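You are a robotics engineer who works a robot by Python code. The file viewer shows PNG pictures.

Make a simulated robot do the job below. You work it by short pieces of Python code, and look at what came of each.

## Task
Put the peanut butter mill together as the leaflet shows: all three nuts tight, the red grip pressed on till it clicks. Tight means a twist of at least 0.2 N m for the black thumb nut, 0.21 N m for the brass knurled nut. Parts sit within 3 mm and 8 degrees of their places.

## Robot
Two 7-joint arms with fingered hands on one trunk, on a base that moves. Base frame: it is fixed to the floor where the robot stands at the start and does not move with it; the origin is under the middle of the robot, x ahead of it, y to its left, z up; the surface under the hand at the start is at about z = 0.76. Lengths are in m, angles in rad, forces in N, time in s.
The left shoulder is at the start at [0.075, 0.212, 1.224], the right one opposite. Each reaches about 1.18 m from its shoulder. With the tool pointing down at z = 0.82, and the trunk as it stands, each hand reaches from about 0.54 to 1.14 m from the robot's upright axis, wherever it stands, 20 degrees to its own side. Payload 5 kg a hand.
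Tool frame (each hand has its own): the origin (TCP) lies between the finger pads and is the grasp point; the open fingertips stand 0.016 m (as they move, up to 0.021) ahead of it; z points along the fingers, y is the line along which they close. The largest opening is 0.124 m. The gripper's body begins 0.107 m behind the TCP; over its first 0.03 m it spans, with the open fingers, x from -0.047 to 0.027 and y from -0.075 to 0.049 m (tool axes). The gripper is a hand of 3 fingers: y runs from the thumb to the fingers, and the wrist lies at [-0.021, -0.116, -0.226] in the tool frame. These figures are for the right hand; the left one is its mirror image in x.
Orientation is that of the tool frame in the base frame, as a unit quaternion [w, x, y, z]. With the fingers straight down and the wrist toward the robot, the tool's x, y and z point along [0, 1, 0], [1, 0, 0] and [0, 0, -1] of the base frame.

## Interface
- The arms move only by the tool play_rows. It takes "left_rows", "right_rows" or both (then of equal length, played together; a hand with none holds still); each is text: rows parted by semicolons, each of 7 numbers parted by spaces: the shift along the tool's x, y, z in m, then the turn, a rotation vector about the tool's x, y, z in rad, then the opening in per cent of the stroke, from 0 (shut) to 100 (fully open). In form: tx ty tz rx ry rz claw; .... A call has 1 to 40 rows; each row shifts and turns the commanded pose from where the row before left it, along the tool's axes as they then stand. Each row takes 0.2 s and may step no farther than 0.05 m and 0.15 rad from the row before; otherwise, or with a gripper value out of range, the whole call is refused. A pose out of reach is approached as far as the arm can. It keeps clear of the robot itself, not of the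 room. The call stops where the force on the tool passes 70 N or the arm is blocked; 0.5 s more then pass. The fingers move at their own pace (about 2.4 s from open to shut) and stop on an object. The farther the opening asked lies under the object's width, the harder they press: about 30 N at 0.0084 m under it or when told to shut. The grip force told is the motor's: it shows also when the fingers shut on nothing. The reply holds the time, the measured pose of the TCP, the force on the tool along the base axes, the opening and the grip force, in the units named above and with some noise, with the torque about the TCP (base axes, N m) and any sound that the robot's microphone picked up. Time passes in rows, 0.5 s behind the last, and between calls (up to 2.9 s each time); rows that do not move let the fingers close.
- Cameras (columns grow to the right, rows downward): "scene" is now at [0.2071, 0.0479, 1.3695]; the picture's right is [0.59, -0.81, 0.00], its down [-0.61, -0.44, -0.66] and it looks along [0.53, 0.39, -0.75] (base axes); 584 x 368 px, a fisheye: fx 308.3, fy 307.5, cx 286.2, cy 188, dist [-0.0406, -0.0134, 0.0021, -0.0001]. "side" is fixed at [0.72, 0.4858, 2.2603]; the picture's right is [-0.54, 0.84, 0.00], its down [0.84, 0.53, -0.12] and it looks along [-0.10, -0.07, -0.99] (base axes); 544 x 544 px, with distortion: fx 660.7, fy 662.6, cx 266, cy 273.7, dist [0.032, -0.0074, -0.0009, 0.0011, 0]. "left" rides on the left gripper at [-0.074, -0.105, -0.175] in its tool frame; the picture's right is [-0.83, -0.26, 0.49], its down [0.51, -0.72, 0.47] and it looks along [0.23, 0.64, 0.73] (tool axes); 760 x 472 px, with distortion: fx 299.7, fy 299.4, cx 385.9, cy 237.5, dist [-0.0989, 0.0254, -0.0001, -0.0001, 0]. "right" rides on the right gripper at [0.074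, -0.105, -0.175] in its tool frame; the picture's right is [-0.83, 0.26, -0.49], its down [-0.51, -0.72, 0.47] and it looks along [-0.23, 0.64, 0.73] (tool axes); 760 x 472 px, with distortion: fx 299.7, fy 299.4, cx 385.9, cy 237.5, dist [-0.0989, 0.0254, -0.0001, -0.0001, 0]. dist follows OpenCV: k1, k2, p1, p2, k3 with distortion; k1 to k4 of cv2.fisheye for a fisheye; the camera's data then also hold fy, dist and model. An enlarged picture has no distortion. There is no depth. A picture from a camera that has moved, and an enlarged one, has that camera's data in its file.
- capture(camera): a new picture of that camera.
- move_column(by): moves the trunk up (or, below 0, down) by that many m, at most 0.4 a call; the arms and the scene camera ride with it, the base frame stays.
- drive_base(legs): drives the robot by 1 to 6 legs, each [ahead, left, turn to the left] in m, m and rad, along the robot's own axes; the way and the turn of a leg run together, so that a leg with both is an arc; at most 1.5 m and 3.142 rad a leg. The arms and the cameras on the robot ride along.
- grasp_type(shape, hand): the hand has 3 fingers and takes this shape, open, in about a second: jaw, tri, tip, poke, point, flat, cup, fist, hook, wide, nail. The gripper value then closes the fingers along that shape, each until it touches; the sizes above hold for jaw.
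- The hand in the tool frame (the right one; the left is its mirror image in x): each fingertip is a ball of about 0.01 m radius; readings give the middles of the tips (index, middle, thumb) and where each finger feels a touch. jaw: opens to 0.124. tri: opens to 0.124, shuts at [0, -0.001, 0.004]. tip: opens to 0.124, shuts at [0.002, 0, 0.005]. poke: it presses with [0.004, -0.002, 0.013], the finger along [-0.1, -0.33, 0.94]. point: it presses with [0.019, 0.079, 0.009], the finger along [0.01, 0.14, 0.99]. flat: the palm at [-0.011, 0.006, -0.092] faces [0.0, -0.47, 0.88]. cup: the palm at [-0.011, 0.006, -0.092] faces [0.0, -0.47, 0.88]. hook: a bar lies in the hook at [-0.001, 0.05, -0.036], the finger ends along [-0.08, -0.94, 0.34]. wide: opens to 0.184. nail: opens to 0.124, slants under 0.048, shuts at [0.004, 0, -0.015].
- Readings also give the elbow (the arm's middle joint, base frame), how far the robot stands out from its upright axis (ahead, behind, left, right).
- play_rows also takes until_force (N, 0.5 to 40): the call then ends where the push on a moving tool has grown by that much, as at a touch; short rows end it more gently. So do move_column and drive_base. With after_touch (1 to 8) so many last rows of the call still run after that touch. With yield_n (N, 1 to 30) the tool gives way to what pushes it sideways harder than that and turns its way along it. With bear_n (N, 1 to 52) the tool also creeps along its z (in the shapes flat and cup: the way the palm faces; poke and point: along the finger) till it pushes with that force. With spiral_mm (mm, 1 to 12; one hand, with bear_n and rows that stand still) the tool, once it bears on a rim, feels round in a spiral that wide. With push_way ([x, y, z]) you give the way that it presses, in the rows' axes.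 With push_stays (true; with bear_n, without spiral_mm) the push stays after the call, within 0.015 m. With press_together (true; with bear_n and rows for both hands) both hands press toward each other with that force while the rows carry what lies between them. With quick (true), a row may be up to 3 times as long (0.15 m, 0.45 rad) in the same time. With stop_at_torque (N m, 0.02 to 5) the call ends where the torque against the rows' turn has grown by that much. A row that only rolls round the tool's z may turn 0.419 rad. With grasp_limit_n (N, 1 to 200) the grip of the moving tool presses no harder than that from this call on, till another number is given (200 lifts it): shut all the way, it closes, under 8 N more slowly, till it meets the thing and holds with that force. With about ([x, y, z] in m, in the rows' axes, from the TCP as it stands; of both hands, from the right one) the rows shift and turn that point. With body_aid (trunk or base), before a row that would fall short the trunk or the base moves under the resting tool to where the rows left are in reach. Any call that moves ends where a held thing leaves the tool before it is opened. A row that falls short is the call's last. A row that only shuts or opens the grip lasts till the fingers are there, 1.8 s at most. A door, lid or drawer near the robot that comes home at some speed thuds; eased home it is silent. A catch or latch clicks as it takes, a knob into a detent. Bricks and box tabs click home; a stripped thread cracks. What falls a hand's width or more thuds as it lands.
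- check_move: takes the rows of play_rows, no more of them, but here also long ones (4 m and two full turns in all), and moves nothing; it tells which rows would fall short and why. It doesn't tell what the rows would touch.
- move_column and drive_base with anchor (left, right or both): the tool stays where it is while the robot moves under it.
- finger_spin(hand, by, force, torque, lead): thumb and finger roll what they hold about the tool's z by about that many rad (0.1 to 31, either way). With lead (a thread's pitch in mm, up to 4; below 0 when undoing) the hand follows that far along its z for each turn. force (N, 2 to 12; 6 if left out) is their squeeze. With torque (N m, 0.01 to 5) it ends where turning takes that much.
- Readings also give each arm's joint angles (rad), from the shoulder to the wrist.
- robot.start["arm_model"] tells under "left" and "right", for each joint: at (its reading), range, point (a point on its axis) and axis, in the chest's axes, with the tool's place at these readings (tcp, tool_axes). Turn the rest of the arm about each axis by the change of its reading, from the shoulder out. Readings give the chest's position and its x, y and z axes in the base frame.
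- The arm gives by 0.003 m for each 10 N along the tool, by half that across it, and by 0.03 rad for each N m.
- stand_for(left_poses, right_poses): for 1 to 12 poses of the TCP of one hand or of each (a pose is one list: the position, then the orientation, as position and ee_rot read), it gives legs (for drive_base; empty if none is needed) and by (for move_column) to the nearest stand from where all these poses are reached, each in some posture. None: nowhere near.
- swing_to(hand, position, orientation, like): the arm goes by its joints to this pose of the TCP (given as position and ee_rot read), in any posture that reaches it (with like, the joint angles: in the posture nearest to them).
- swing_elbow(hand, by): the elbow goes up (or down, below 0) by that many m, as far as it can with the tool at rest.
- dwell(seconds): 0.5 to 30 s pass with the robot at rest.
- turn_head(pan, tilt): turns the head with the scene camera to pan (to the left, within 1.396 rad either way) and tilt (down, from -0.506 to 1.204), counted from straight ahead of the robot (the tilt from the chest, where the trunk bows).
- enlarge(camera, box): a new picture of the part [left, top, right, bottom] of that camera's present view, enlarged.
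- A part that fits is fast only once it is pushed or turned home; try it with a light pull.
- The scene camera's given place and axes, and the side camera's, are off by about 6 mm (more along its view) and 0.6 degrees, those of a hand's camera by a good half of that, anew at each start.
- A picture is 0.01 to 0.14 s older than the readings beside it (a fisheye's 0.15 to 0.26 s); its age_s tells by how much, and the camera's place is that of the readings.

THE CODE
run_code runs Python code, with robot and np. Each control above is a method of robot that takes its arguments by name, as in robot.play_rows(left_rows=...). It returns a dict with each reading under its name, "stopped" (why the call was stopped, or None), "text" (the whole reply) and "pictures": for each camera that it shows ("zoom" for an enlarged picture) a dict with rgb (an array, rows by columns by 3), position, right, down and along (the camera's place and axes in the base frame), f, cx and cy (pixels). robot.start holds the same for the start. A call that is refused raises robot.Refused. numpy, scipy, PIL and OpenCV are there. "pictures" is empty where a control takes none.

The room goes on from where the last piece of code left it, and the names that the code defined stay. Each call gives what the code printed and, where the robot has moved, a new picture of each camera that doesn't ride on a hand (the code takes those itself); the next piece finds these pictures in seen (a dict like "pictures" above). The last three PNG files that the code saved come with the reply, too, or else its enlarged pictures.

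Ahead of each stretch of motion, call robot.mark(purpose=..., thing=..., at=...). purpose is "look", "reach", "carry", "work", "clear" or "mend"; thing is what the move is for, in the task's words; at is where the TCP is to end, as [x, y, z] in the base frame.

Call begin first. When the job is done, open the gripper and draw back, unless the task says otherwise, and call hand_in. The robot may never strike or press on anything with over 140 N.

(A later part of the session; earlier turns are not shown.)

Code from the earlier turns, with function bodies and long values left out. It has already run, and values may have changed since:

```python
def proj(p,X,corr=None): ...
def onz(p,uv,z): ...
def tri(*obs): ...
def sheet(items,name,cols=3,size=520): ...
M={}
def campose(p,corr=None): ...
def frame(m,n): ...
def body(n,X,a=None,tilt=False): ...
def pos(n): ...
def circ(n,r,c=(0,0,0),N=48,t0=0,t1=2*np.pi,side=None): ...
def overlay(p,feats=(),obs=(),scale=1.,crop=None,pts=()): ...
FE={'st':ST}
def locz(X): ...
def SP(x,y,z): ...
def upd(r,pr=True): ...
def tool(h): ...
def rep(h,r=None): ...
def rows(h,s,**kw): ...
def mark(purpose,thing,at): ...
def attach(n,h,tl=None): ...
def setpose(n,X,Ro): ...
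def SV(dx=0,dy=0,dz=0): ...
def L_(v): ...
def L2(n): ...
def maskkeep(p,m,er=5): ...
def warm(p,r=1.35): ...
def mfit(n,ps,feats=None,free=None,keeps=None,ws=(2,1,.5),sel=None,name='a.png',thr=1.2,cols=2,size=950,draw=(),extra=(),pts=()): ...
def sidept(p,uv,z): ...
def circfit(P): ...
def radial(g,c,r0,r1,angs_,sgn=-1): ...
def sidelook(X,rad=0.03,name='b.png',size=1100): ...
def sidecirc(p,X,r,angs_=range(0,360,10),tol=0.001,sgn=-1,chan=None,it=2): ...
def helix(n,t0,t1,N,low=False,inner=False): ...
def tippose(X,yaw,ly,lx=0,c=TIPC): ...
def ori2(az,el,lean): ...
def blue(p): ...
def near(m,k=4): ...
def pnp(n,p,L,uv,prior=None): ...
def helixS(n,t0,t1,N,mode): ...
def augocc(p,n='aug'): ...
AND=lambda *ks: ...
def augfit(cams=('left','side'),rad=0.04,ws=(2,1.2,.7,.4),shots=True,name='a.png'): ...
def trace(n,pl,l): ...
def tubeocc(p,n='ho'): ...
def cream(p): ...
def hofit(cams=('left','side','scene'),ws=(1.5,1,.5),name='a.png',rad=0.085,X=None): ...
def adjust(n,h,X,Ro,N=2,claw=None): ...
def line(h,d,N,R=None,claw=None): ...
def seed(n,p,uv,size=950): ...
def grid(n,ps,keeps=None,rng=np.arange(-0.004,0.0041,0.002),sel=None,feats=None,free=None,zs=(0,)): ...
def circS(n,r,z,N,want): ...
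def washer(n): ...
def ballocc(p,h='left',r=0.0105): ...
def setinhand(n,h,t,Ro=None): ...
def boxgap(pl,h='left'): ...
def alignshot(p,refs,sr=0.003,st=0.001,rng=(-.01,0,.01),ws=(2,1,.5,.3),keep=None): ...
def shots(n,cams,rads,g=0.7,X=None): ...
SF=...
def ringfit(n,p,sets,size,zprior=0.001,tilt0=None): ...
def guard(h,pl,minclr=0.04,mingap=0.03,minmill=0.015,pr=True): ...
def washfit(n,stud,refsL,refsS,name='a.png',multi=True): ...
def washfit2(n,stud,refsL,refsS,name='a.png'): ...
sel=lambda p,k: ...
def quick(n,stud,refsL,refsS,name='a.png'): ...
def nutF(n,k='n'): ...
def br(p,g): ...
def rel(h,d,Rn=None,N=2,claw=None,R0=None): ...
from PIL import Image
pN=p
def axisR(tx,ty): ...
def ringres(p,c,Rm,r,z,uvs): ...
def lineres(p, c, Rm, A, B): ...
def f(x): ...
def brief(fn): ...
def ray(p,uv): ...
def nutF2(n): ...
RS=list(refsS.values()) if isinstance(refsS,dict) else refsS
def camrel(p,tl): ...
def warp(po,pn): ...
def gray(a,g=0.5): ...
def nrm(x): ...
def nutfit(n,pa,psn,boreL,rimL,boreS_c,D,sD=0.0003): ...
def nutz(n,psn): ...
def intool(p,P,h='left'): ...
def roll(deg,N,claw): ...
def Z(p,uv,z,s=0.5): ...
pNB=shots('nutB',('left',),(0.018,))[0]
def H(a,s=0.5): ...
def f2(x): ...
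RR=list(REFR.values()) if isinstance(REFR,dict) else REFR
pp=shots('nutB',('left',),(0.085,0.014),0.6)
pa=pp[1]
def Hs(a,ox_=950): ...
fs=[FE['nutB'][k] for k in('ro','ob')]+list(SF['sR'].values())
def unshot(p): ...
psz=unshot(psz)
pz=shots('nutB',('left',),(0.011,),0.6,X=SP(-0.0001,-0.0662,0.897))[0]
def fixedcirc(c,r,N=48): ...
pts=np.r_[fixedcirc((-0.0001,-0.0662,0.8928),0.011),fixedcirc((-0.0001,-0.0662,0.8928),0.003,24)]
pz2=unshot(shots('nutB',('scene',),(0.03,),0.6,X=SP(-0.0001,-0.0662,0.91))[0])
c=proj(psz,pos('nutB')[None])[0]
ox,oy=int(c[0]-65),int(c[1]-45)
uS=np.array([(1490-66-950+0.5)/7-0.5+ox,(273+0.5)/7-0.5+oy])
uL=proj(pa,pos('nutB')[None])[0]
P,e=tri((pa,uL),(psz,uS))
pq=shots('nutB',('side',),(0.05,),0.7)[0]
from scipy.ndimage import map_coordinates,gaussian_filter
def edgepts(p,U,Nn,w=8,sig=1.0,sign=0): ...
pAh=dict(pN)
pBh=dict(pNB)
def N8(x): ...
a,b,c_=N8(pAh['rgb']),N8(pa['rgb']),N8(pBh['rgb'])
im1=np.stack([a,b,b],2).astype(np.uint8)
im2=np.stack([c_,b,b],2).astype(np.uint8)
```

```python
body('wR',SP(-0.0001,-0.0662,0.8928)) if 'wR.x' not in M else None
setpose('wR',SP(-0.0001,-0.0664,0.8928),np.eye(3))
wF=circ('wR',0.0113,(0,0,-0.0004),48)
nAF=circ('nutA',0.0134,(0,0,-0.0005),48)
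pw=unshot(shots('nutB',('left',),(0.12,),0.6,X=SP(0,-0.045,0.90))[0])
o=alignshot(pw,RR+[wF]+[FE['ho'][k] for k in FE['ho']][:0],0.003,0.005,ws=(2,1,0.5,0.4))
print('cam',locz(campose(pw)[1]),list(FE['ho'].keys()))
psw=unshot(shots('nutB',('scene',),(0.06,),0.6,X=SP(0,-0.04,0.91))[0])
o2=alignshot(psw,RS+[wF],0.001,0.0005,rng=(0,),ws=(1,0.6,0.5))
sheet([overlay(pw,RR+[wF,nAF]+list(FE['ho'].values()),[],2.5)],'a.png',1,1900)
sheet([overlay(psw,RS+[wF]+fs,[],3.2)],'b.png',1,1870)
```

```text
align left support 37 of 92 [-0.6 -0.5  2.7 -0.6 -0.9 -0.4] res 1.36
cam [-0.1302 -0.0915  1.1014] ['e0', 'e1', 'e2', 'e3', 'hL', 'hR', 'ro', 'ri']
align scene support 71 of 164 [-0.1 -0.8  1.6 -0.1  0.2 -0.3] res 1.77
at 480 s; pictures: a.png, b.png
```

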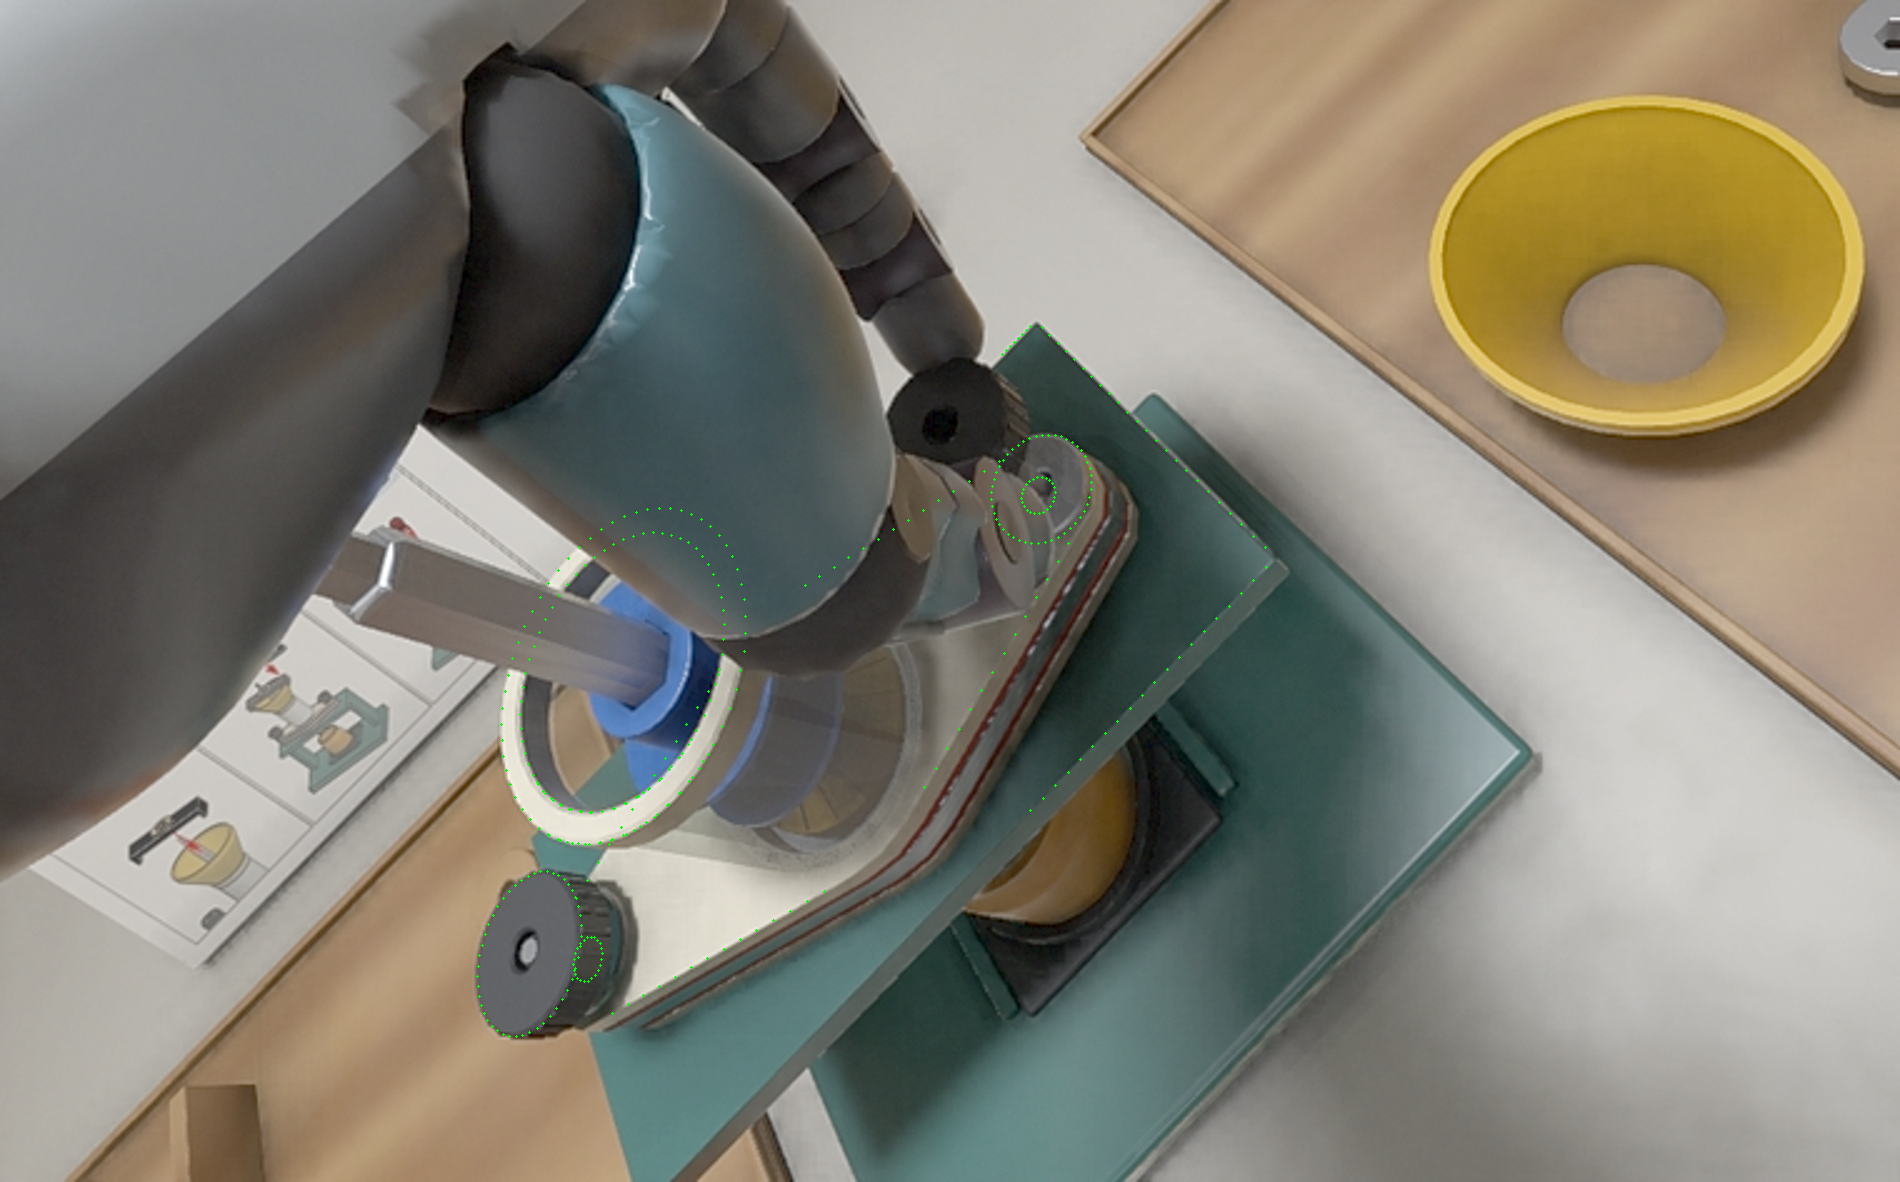

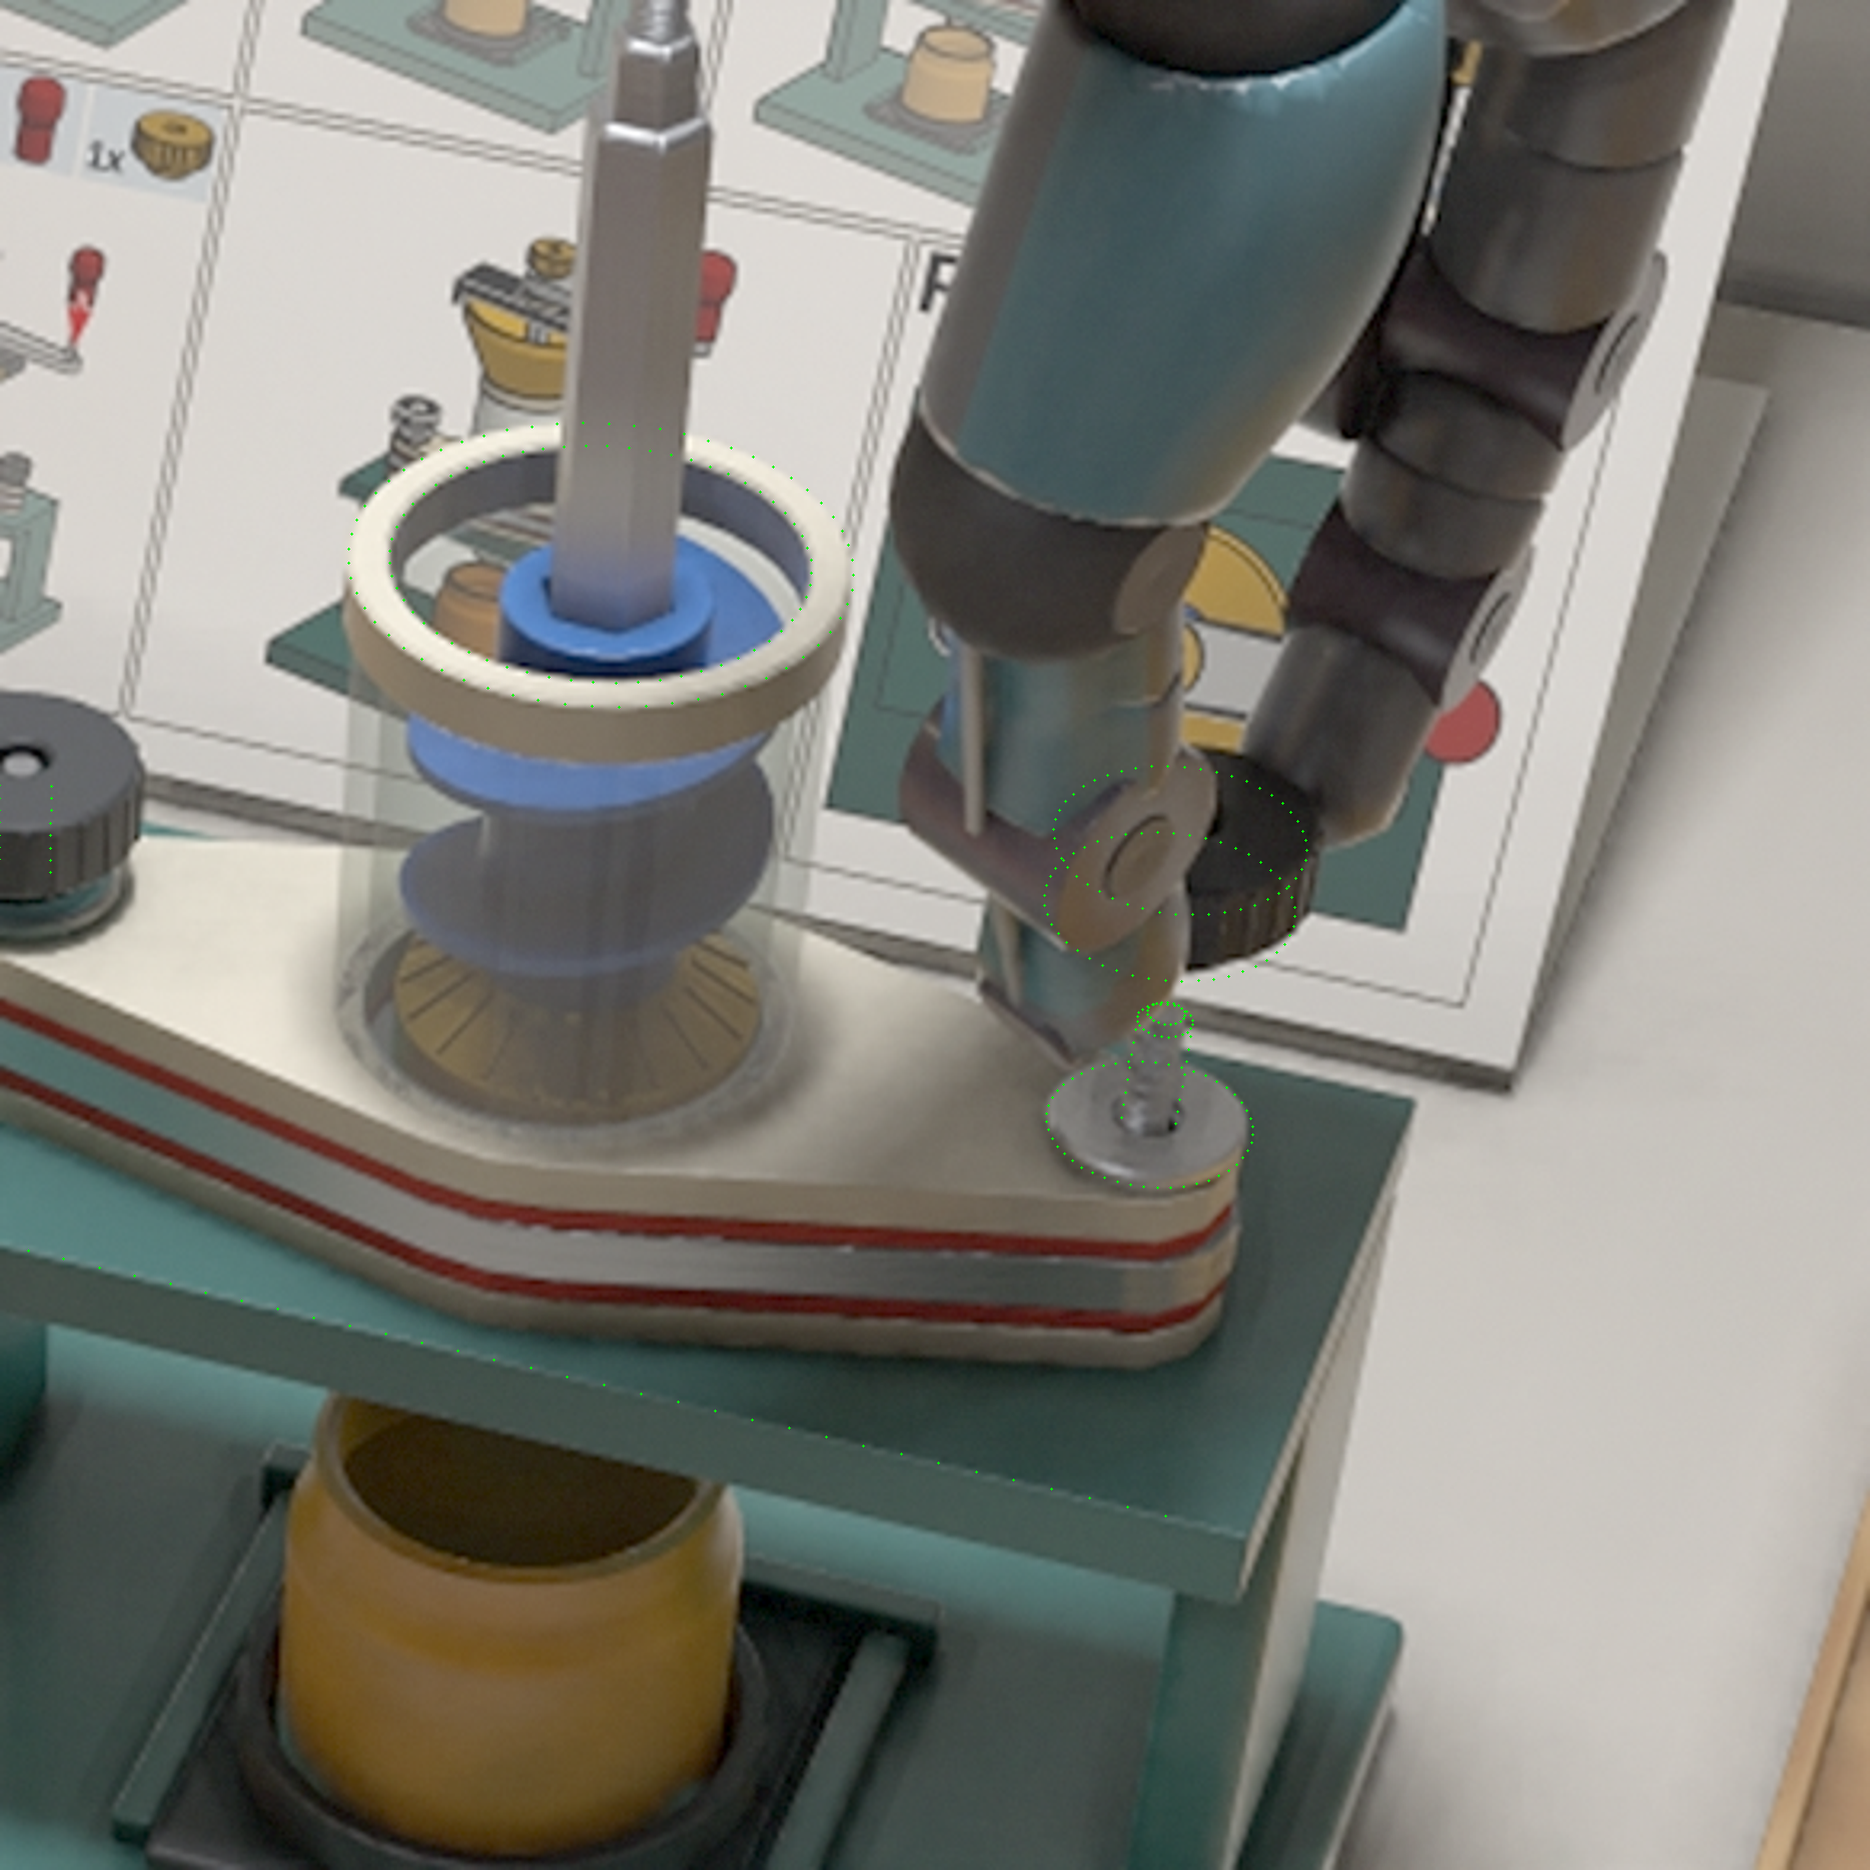

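```python
r=robot.capture(camera='scene'); print(r.get('t'),r['pictures']['scene']['age_s'],r.get('left_position'))
r=robot.dwell(seconds=0.5); upd(r,False); rep('left',r)
def lookR(n):
    pw=unshot(shots(n,('left',),(0.12,),0.6,X=SP(0,-0.045,0.90))[0])
    alignshot(pw,RR+[wF,nAF]+[FE['ho'][k] for k in('e2','e3')],0.003,0.003,ws=(2,1,0.5,0.4))
    pa=shots(n,('left',),(0.014,),0.6)[0]; pa['shot']=pw['shot']
    print('cam',locz(campose(pw)[1]),locz(campose(pa)[1]))
    psw=unshot(shots(n,('scene',),(0.06,),0.6,X=SP(0,-0.04,0.91))[0])
    alignshot(psw,RS+[wF],0.001,0.0005,rng=(0,),ws=(1,0.6,0.5))
    ps_=shots(n,('scene',),(0.04,),0.6)[0]; ps_['shot']=psw['shot']
    c=proj(ps_,pos(n)[None])[0]; ox,oy=int(c[0]-55),int(c[1]-40)
    fs=[FE[n][k] for k in('ro','ob','ri')]+list(SF['sR'].values())+[wF]
    sheet([overlay(pa,fs,[],1.25),overlay(ps_,fs,[],6.0,[ox,oy,ox+130,oy+158])],'a.png',2,950)
    return pa,ps_,(ox,oy)
pa,psz,oo=lookR('nutB')
```

```text
None 0.236 None
left t 480.1 at [ 0.0013 -0.0658  0.93  ] ang [-20.44  -0.14   2.5 ] F [-0.3  0.3 -0.4] T [ 0.03 -0.02  0.01] gap 0.0213 grip 5.1
   tips [[-0.0019, 0.0191, 0.0043], [0.0135, -0.0043, -0.0693], [0.0, -0.0231, 0.0036]] q [1.176, 0.777, -0.478, 1.848, 0.719, -1.421, 0.461] elb [-0.39  0.29  0.97] clr [0.178 0.456 0.203]
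   ! left_mean force: [0.04, 0.01, 0.15]
   ! left_touch: [[-0.0015, 0.0121, 0.005], -, [0.0018, -0.0154, 0.0043]]
   ! right_mean force: [-0.24, 0.29, -0.33]
   ! stops so far: 1
align left support 78 of 160 [ 0.6  1.7 -1.  -1.4 -0.1  0.9] res 0.96
cam [-0.1293 -0.0907  1.1004] [-0.1293 -0.0907  1.1004]
align scene support 71 of 163 [-0.1 -0.9  1.5 -0.1  0.2 -0.2] res 1.72
at 480 s; pictures: scene, side, a.png
```

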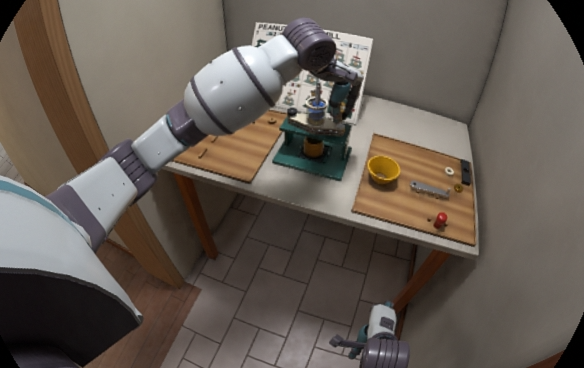

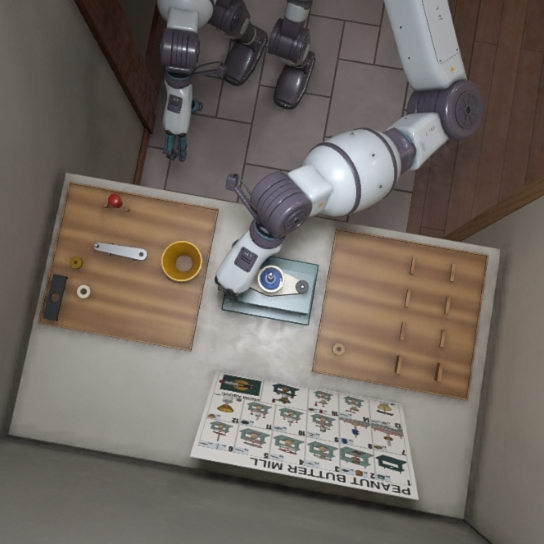

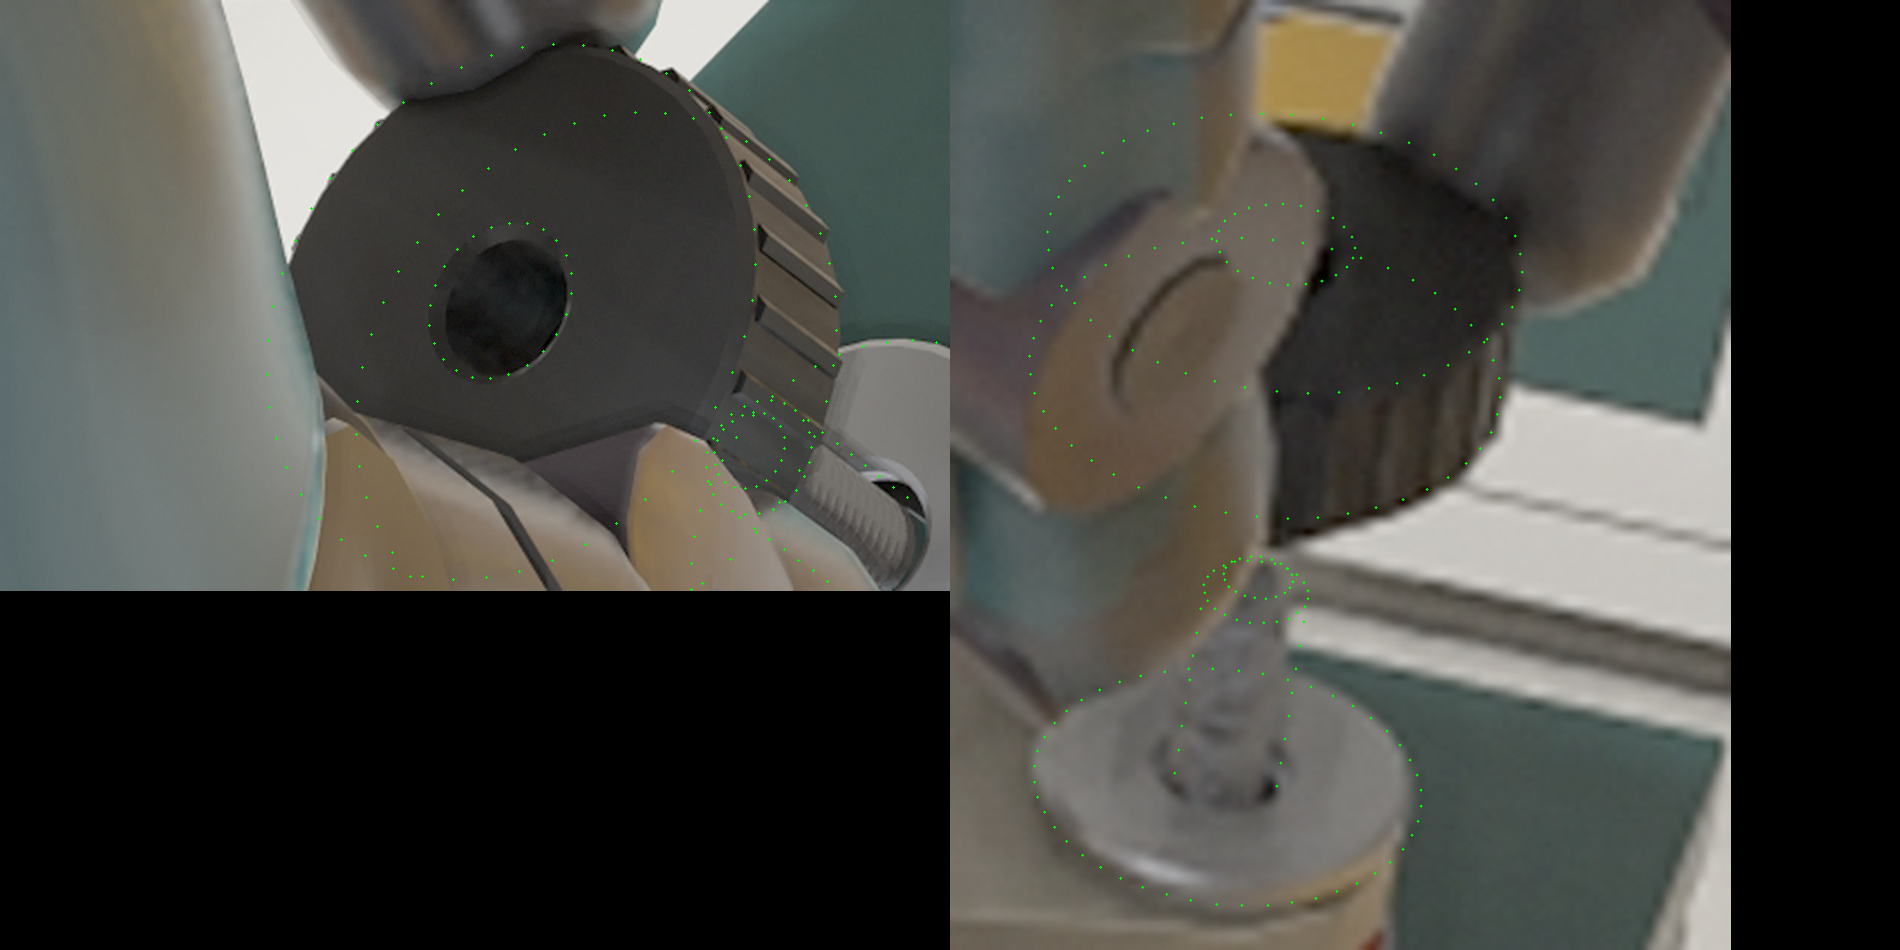

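```python
boreL=Hs([(510,224),(470,238),(440,272),(429,317),(441,360),(480,383),(527,370),(560,332),(572,287),(551,240)],0)
rimL=Hs([(646,64),(698,104),(738,165),(757,245),(752,320),(732,383),(706,430),(366,135),(326,190),(296,250)],0)
nutfit('nutB',pa,None,boreL,rimL,None,0.2184)
attach('nutB','left')
d=SP(-0.0001,-0.0661,0.925)-pos('nutB'); print(d)
r=rows('left','; '.join(rel('left',d,N=2)+['0 0 0 0 0 0 0']*2))
setpose('nutB',SP(-0.0001,-0.0661,0.925),frame(M,'nutB')[0])
pa,psz,oo=lookR('nutB')
```

```text
[ 0.298  0.342 -0.731 -0.004 -0.009  1.016  1.004] [ 0.8  2.   1.8  0.  -0.3  0.1 -0.1 -1.  -0.7 -2.   0.3 -1.1 -0.4  0.9  1.7  1.3 -0.1  1.3 -1.4 -2.8 -0.4 -0.9 -0. ]
nutB at [ 0.002  -0.0643  0.9278] yaw 8.18 top leans (x,y) deg [-0.64  0.41]
[-0.0012 -0.0025 -0.0028]
left t 481.0 at [-0.0006 -0.0666  0.9267] ang [-20.44  -0.16   2.5 ] F [ 0.1 -0.  -1.1] T [ 0.01 -0.01 -0.01] gap 0.0213 grip 4.6
   tips [[-0.0019, 0.0191, 0.0043], [0.0135, -0.0043, -0.0693], [0.0, -0.0231, 0.0036]] q [1.171, 0.775, -0.48, 1.854, 0.714, -1.421, 0.466] elb [-0.39  0.29  0.97] clr [0.179 0.453 0.202]
   ! left_mean force: [-0.31, -0.3, -0.32]
   ! left_touch: [[-0.0018, 0.0118, 0.0039], -, [0.0012, -0.0145, 0.0038]]
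   ! right_mean force: [0.31, -0.41, -0.16]
   ! left joints allow a turn about the tool's z of: [3.491, -1.047]
   ! stops so far: 1
align left support 74 of 152 [ 0.3 -1.   2.1  0.1 -1.5 -0.2] res 0.98
cam [-0.132  -0.0936  1.0977] [-0.132  -0.0936  1.0977]
align scene support 63 of 154 [-0.1 -0.9  1.7 -0.   0.2 -0.2] res 1.82
at 481 s; pictures: scene, side, a.png
```

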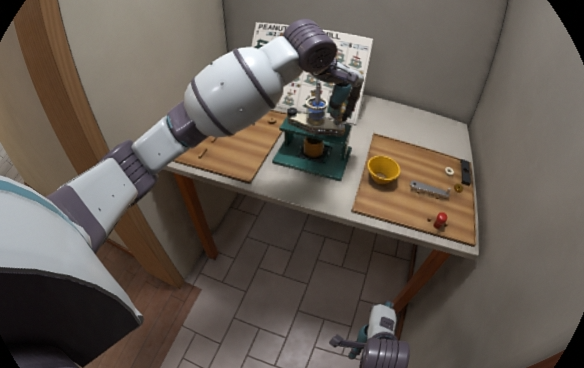

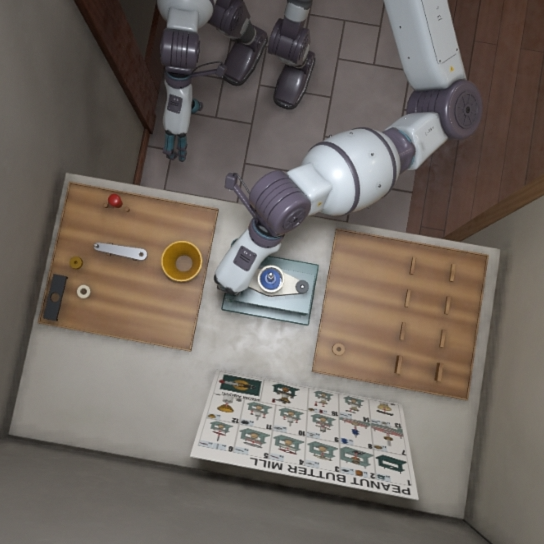

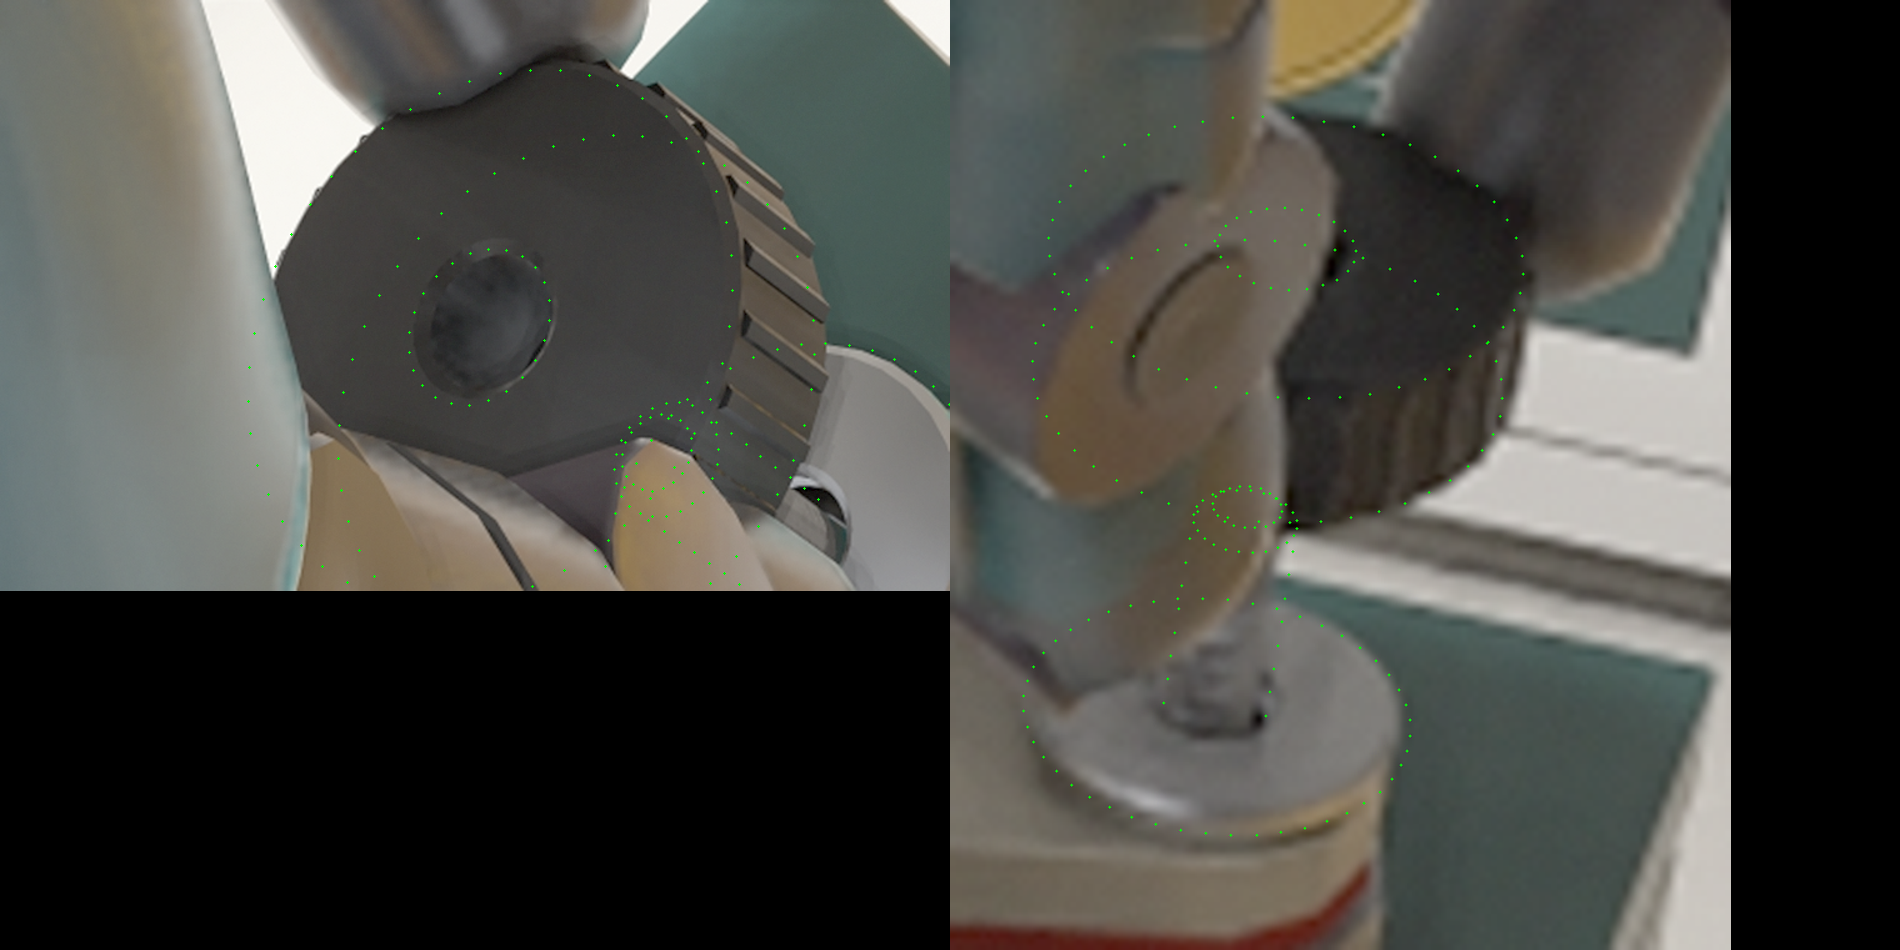

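```python
z0=tool('left')[0][2]
rw=rel('left',SV(0.0001,0.0007,-0.0015),N=1)+rel('left',[0,0,-0.014],N=10)
r=rows('left','; '.join(rw),until_force=2.5)
dz=z0-tool('left')[0][2]; print('went',dz)
setpose('nutB',SP(-0.0001,-0.0661,0.925-dz),np.eye(3))
pa,psz,oo=lookR('nutB')
```

```text
left t 483.6 at [-0.001  -0.0683  0.9156] ang [-20.37  -0.22   2.57] F [-1.1 -0.3  0.6] T [-0.   -0.01  0.05] gap 0.019 grip 5.9
   tips [[-0.0034, 0.0156, 0.0043], [0.0137, -0.0033, -0.0698], [-0.0001, -0.0201, 0.0033]] q [1.162, 0.782, -0.496, 1.85, 0.709, -1.396, 0.475] elb [-0.4   0.29  0.97] clr [0.176 0.454 0.197]
   ! left_touch: [[-0.0021, 0.0112, 0.0044], -, [-0.0008, -0.0139, 0.0048]]
   ! left joints allow a turn about the tool's z of: [3.491, -1.047]
   ! stops so far: 1
   ! stopped in row 11 (left hand): the force on the tool changed by as much as was asked; the commanded pose now lies on the row's line, as far along as the tool got
went 0.011082464625315813
align left support 76 of 142 [ 0.8  5.8  0.7 -1.7  0.2  0.8] res 0.92
cam [-0.1318 -0.0931  1.0858] [-0.1318 -0.0931  1.0858]
align scene support 62 of 138 [-0.  -0.2  0.1 -0.2  0.2 -0.1] res 1.70
at 484 s; pictures: scene, side, a.png
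```

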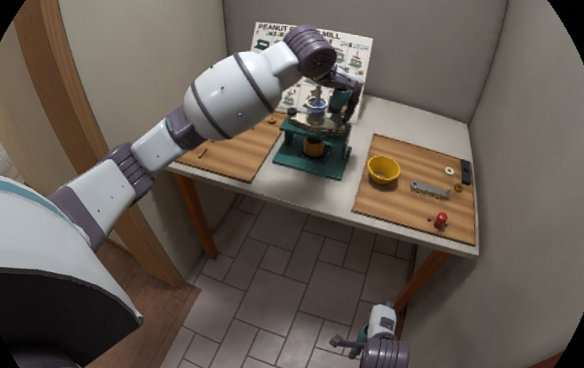

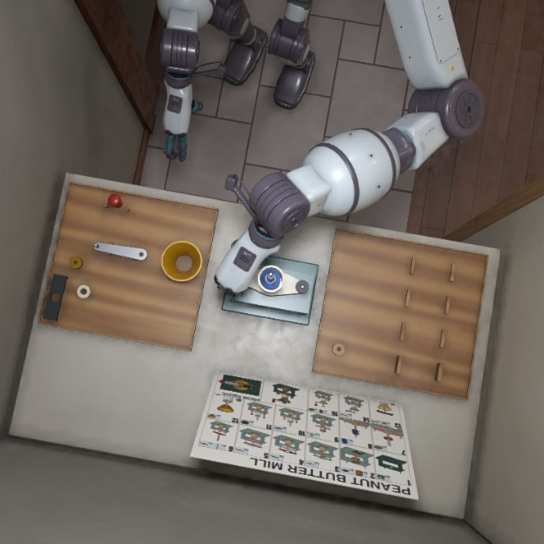

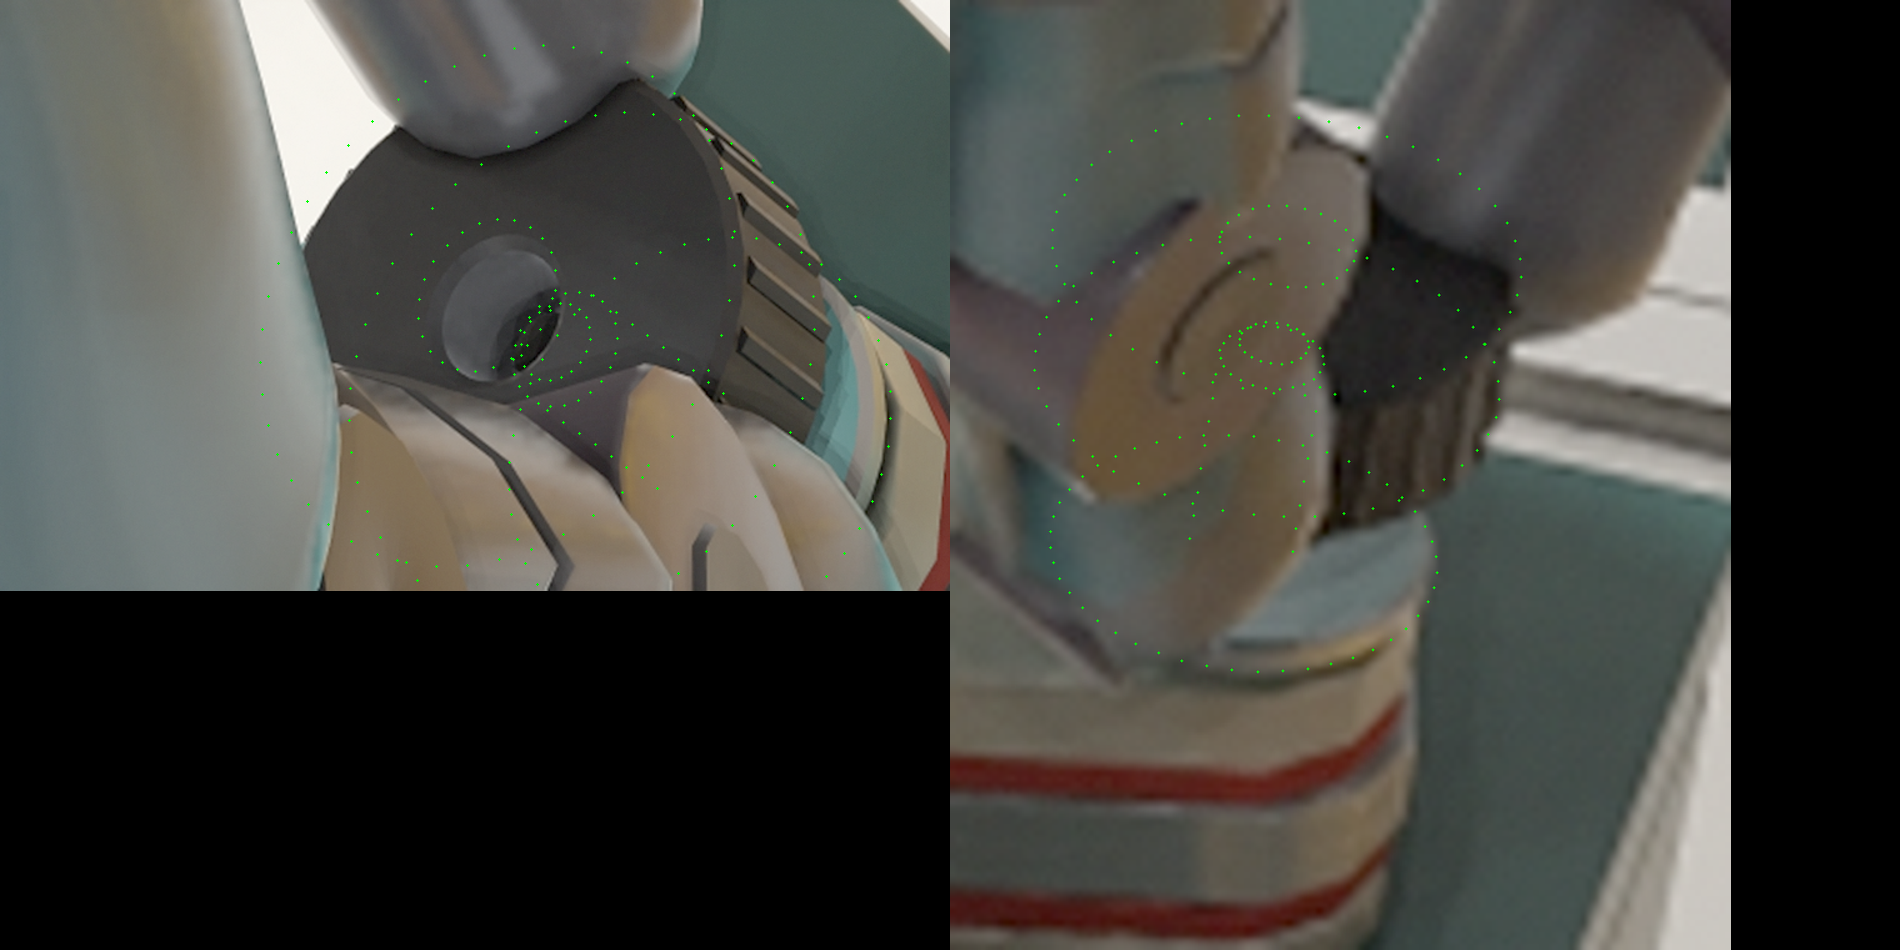

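```python
setpose('nutB',SP(-0.0001,-0.0661,0.9124),np.eye(3))
l=intool(pa,pos('nutB')); print(l)
X,R=tool('left')
mark('work','thumb nut',X-np.array([0,0,0.007]))
Rn=ori2(-20.4,0,0)
d=R@l-Rn@np.array([0,-0.0027,0.0003]); print(d)
r=rows('left','; '.join(['0 0 0 0 0 0 28']+rel('left',d,Rn,2,claw=28)+['0 0 0 0 0 0 28']))
pa,psz,oo=lookR('nutB')
print(intool(pa,pos('nutB')))
```

```text
[ 0.0017 -0.0008  0.0028]
[ 0.002   0.0018 -0.0025]
left t 485.7 at [ 0.0012 -0.0664  0.9135] ang [-20.46  -0.26   0.11] F [ 0.3 -0.   0.4] T [ 0.03 -0.04  0.  ] gap 0.0358 grip 0.0
   tips [[-0.0014, 0.0275, 0.0054], [0.0132, -0.0035, -0.0573], [-0.0001, -0.0276, 0.0034]] q [1.187, 0.771, -0.506, 1.817, 0.733, -1.429, 0.457] elb [-0.39  0.28  0.97] clr [0.179 0.452 0.197]
   ! left joints allow a turn about the tool's z of: [3.491, -1.047]
   ! stops so far: 1
align left support 79 of 142 [ 1.7  3.4  0.1 -0.9  0.6  1.4] res 0.89
cam [-0.1229 -0.094   1.0874] [-0.1229 -0.094   1.0874]
align scene support 65 of 139 [-0.2 -0.2  0.6 -0.1  0.2 -0.2] res 1.51
[-0.0007 -0.0022  0.    ]
at 486 s; pictures: scene, side, a.png
```

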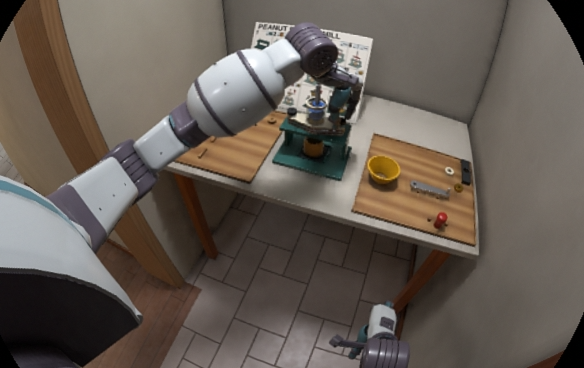

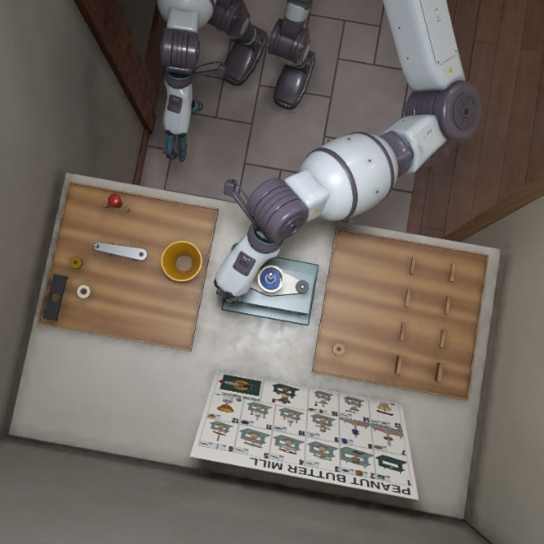

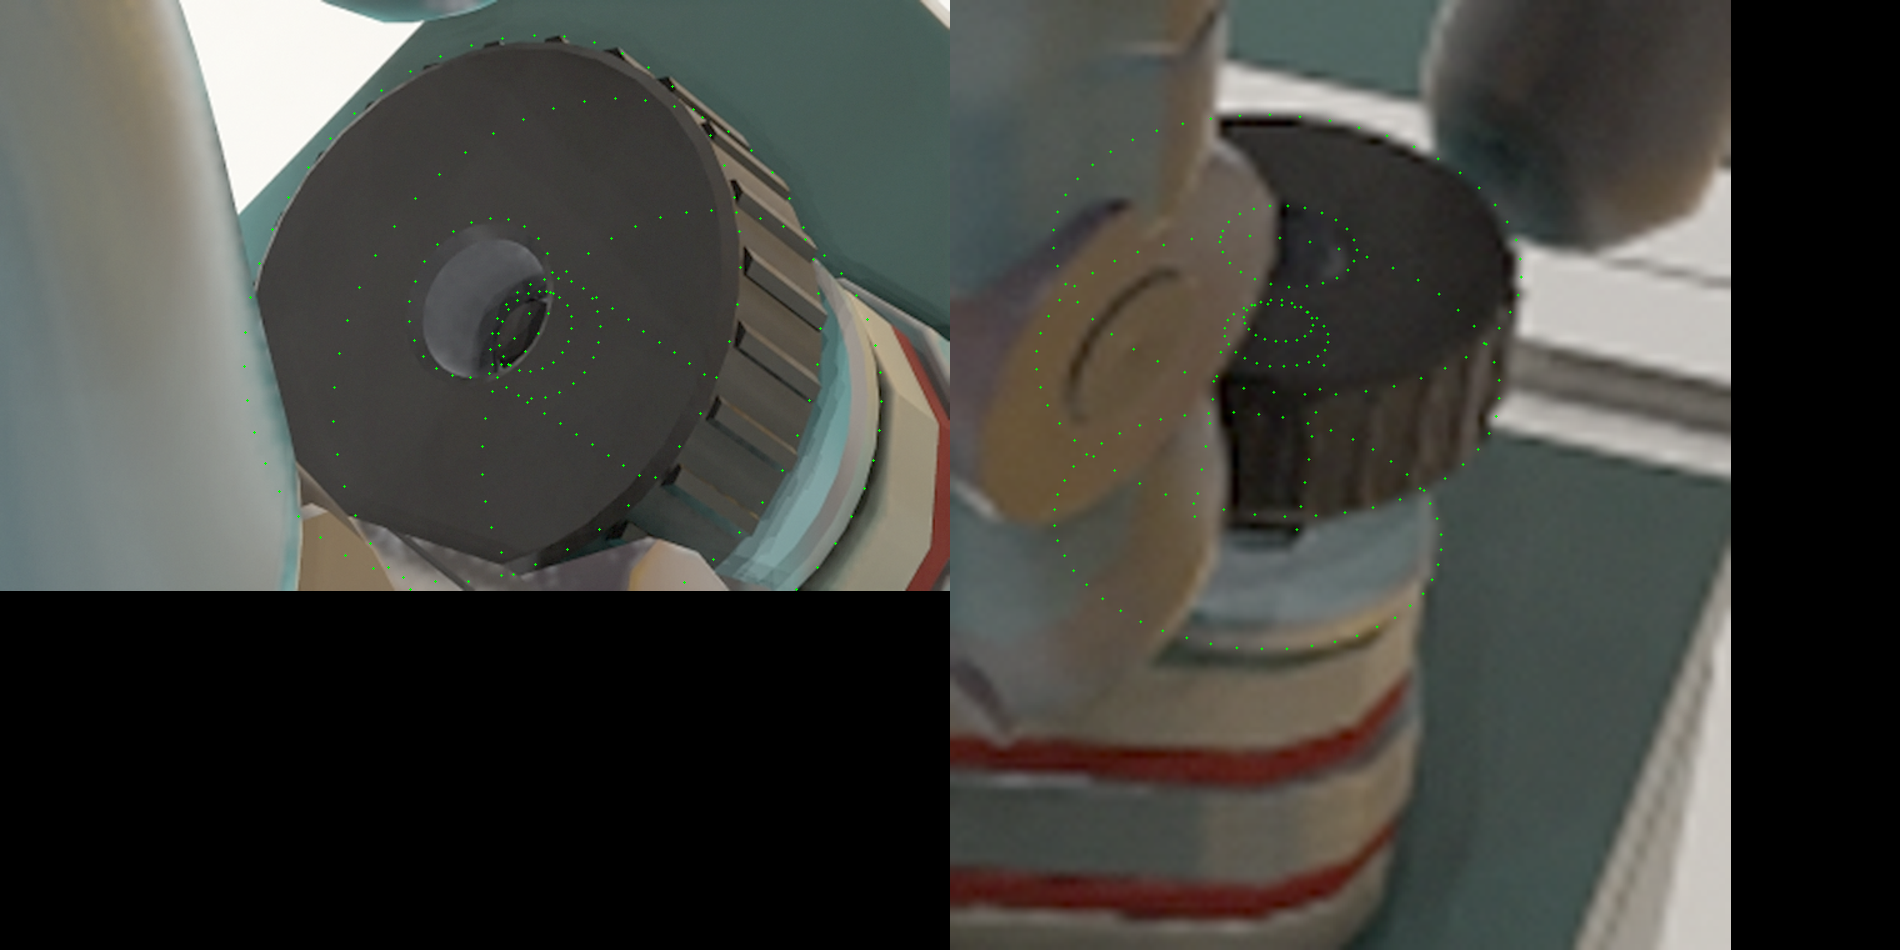

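```python
r=robot.finger_spin(hand='left',by=20,force=6,torque=0.08,lead=1); upd(r,False); rep('left',r)
print(r['text'].split('stops so far')[1])
setpose('nutB',SP(-0.0001,-0.0661,0.9082),np.eye(3))
pa,psz,oo=lookR('nutB')
print(intool(pa,pos('nutB')))
```

```text
left t 537.9 at [ 0.0006 -0.0658  0.9107] ang [-20.33  -0.18   0.08] F [-0.2  0.8 -0.4] T [ 0.01 -0.02 -0.05] gap 0.0184 grip 0.0
   tips [[-0.0121, 0.02, 0.006], [0.0115, -0.0052, -0.0612], [0.0097, -0.0249, 0.0036]] q [1.183, 0.771, -0.506, 1.815, 0.73, -1.426, 0.457] elb [-0.39  0.28  0.97] clr [0.179 0.452 0.196]
   ! left_mean force: [0.11, -0.18, -0.01]
   ! right_mean force: [0.1, 0.07, 0.14]
   ! stops so far: 1
   ! fingers rolled: 16.825
   ! strokes: 25
   ! stopped: the twist at the wrist rose to the torque asked for
: 1
fingers rolled: 16.825
strokes: 25
stopped: the twist at the wrist rose to the torque asked for
align left support 77 of 142 [ 0.2  3.5  3.8 -1.3 -0.9  1.6] res 0.89
cam [-0.1223 -0.0942  1.0855] [-0.1223 -0.0942  1.0855]
align scene support 65 of 150 [ 0.  -0.6  0.4 -0.1  0.2 -0.3] res 1.65
[-0.001  -0.0023  0.0021]
at 538 s; pictures: scene, side, a.png
```

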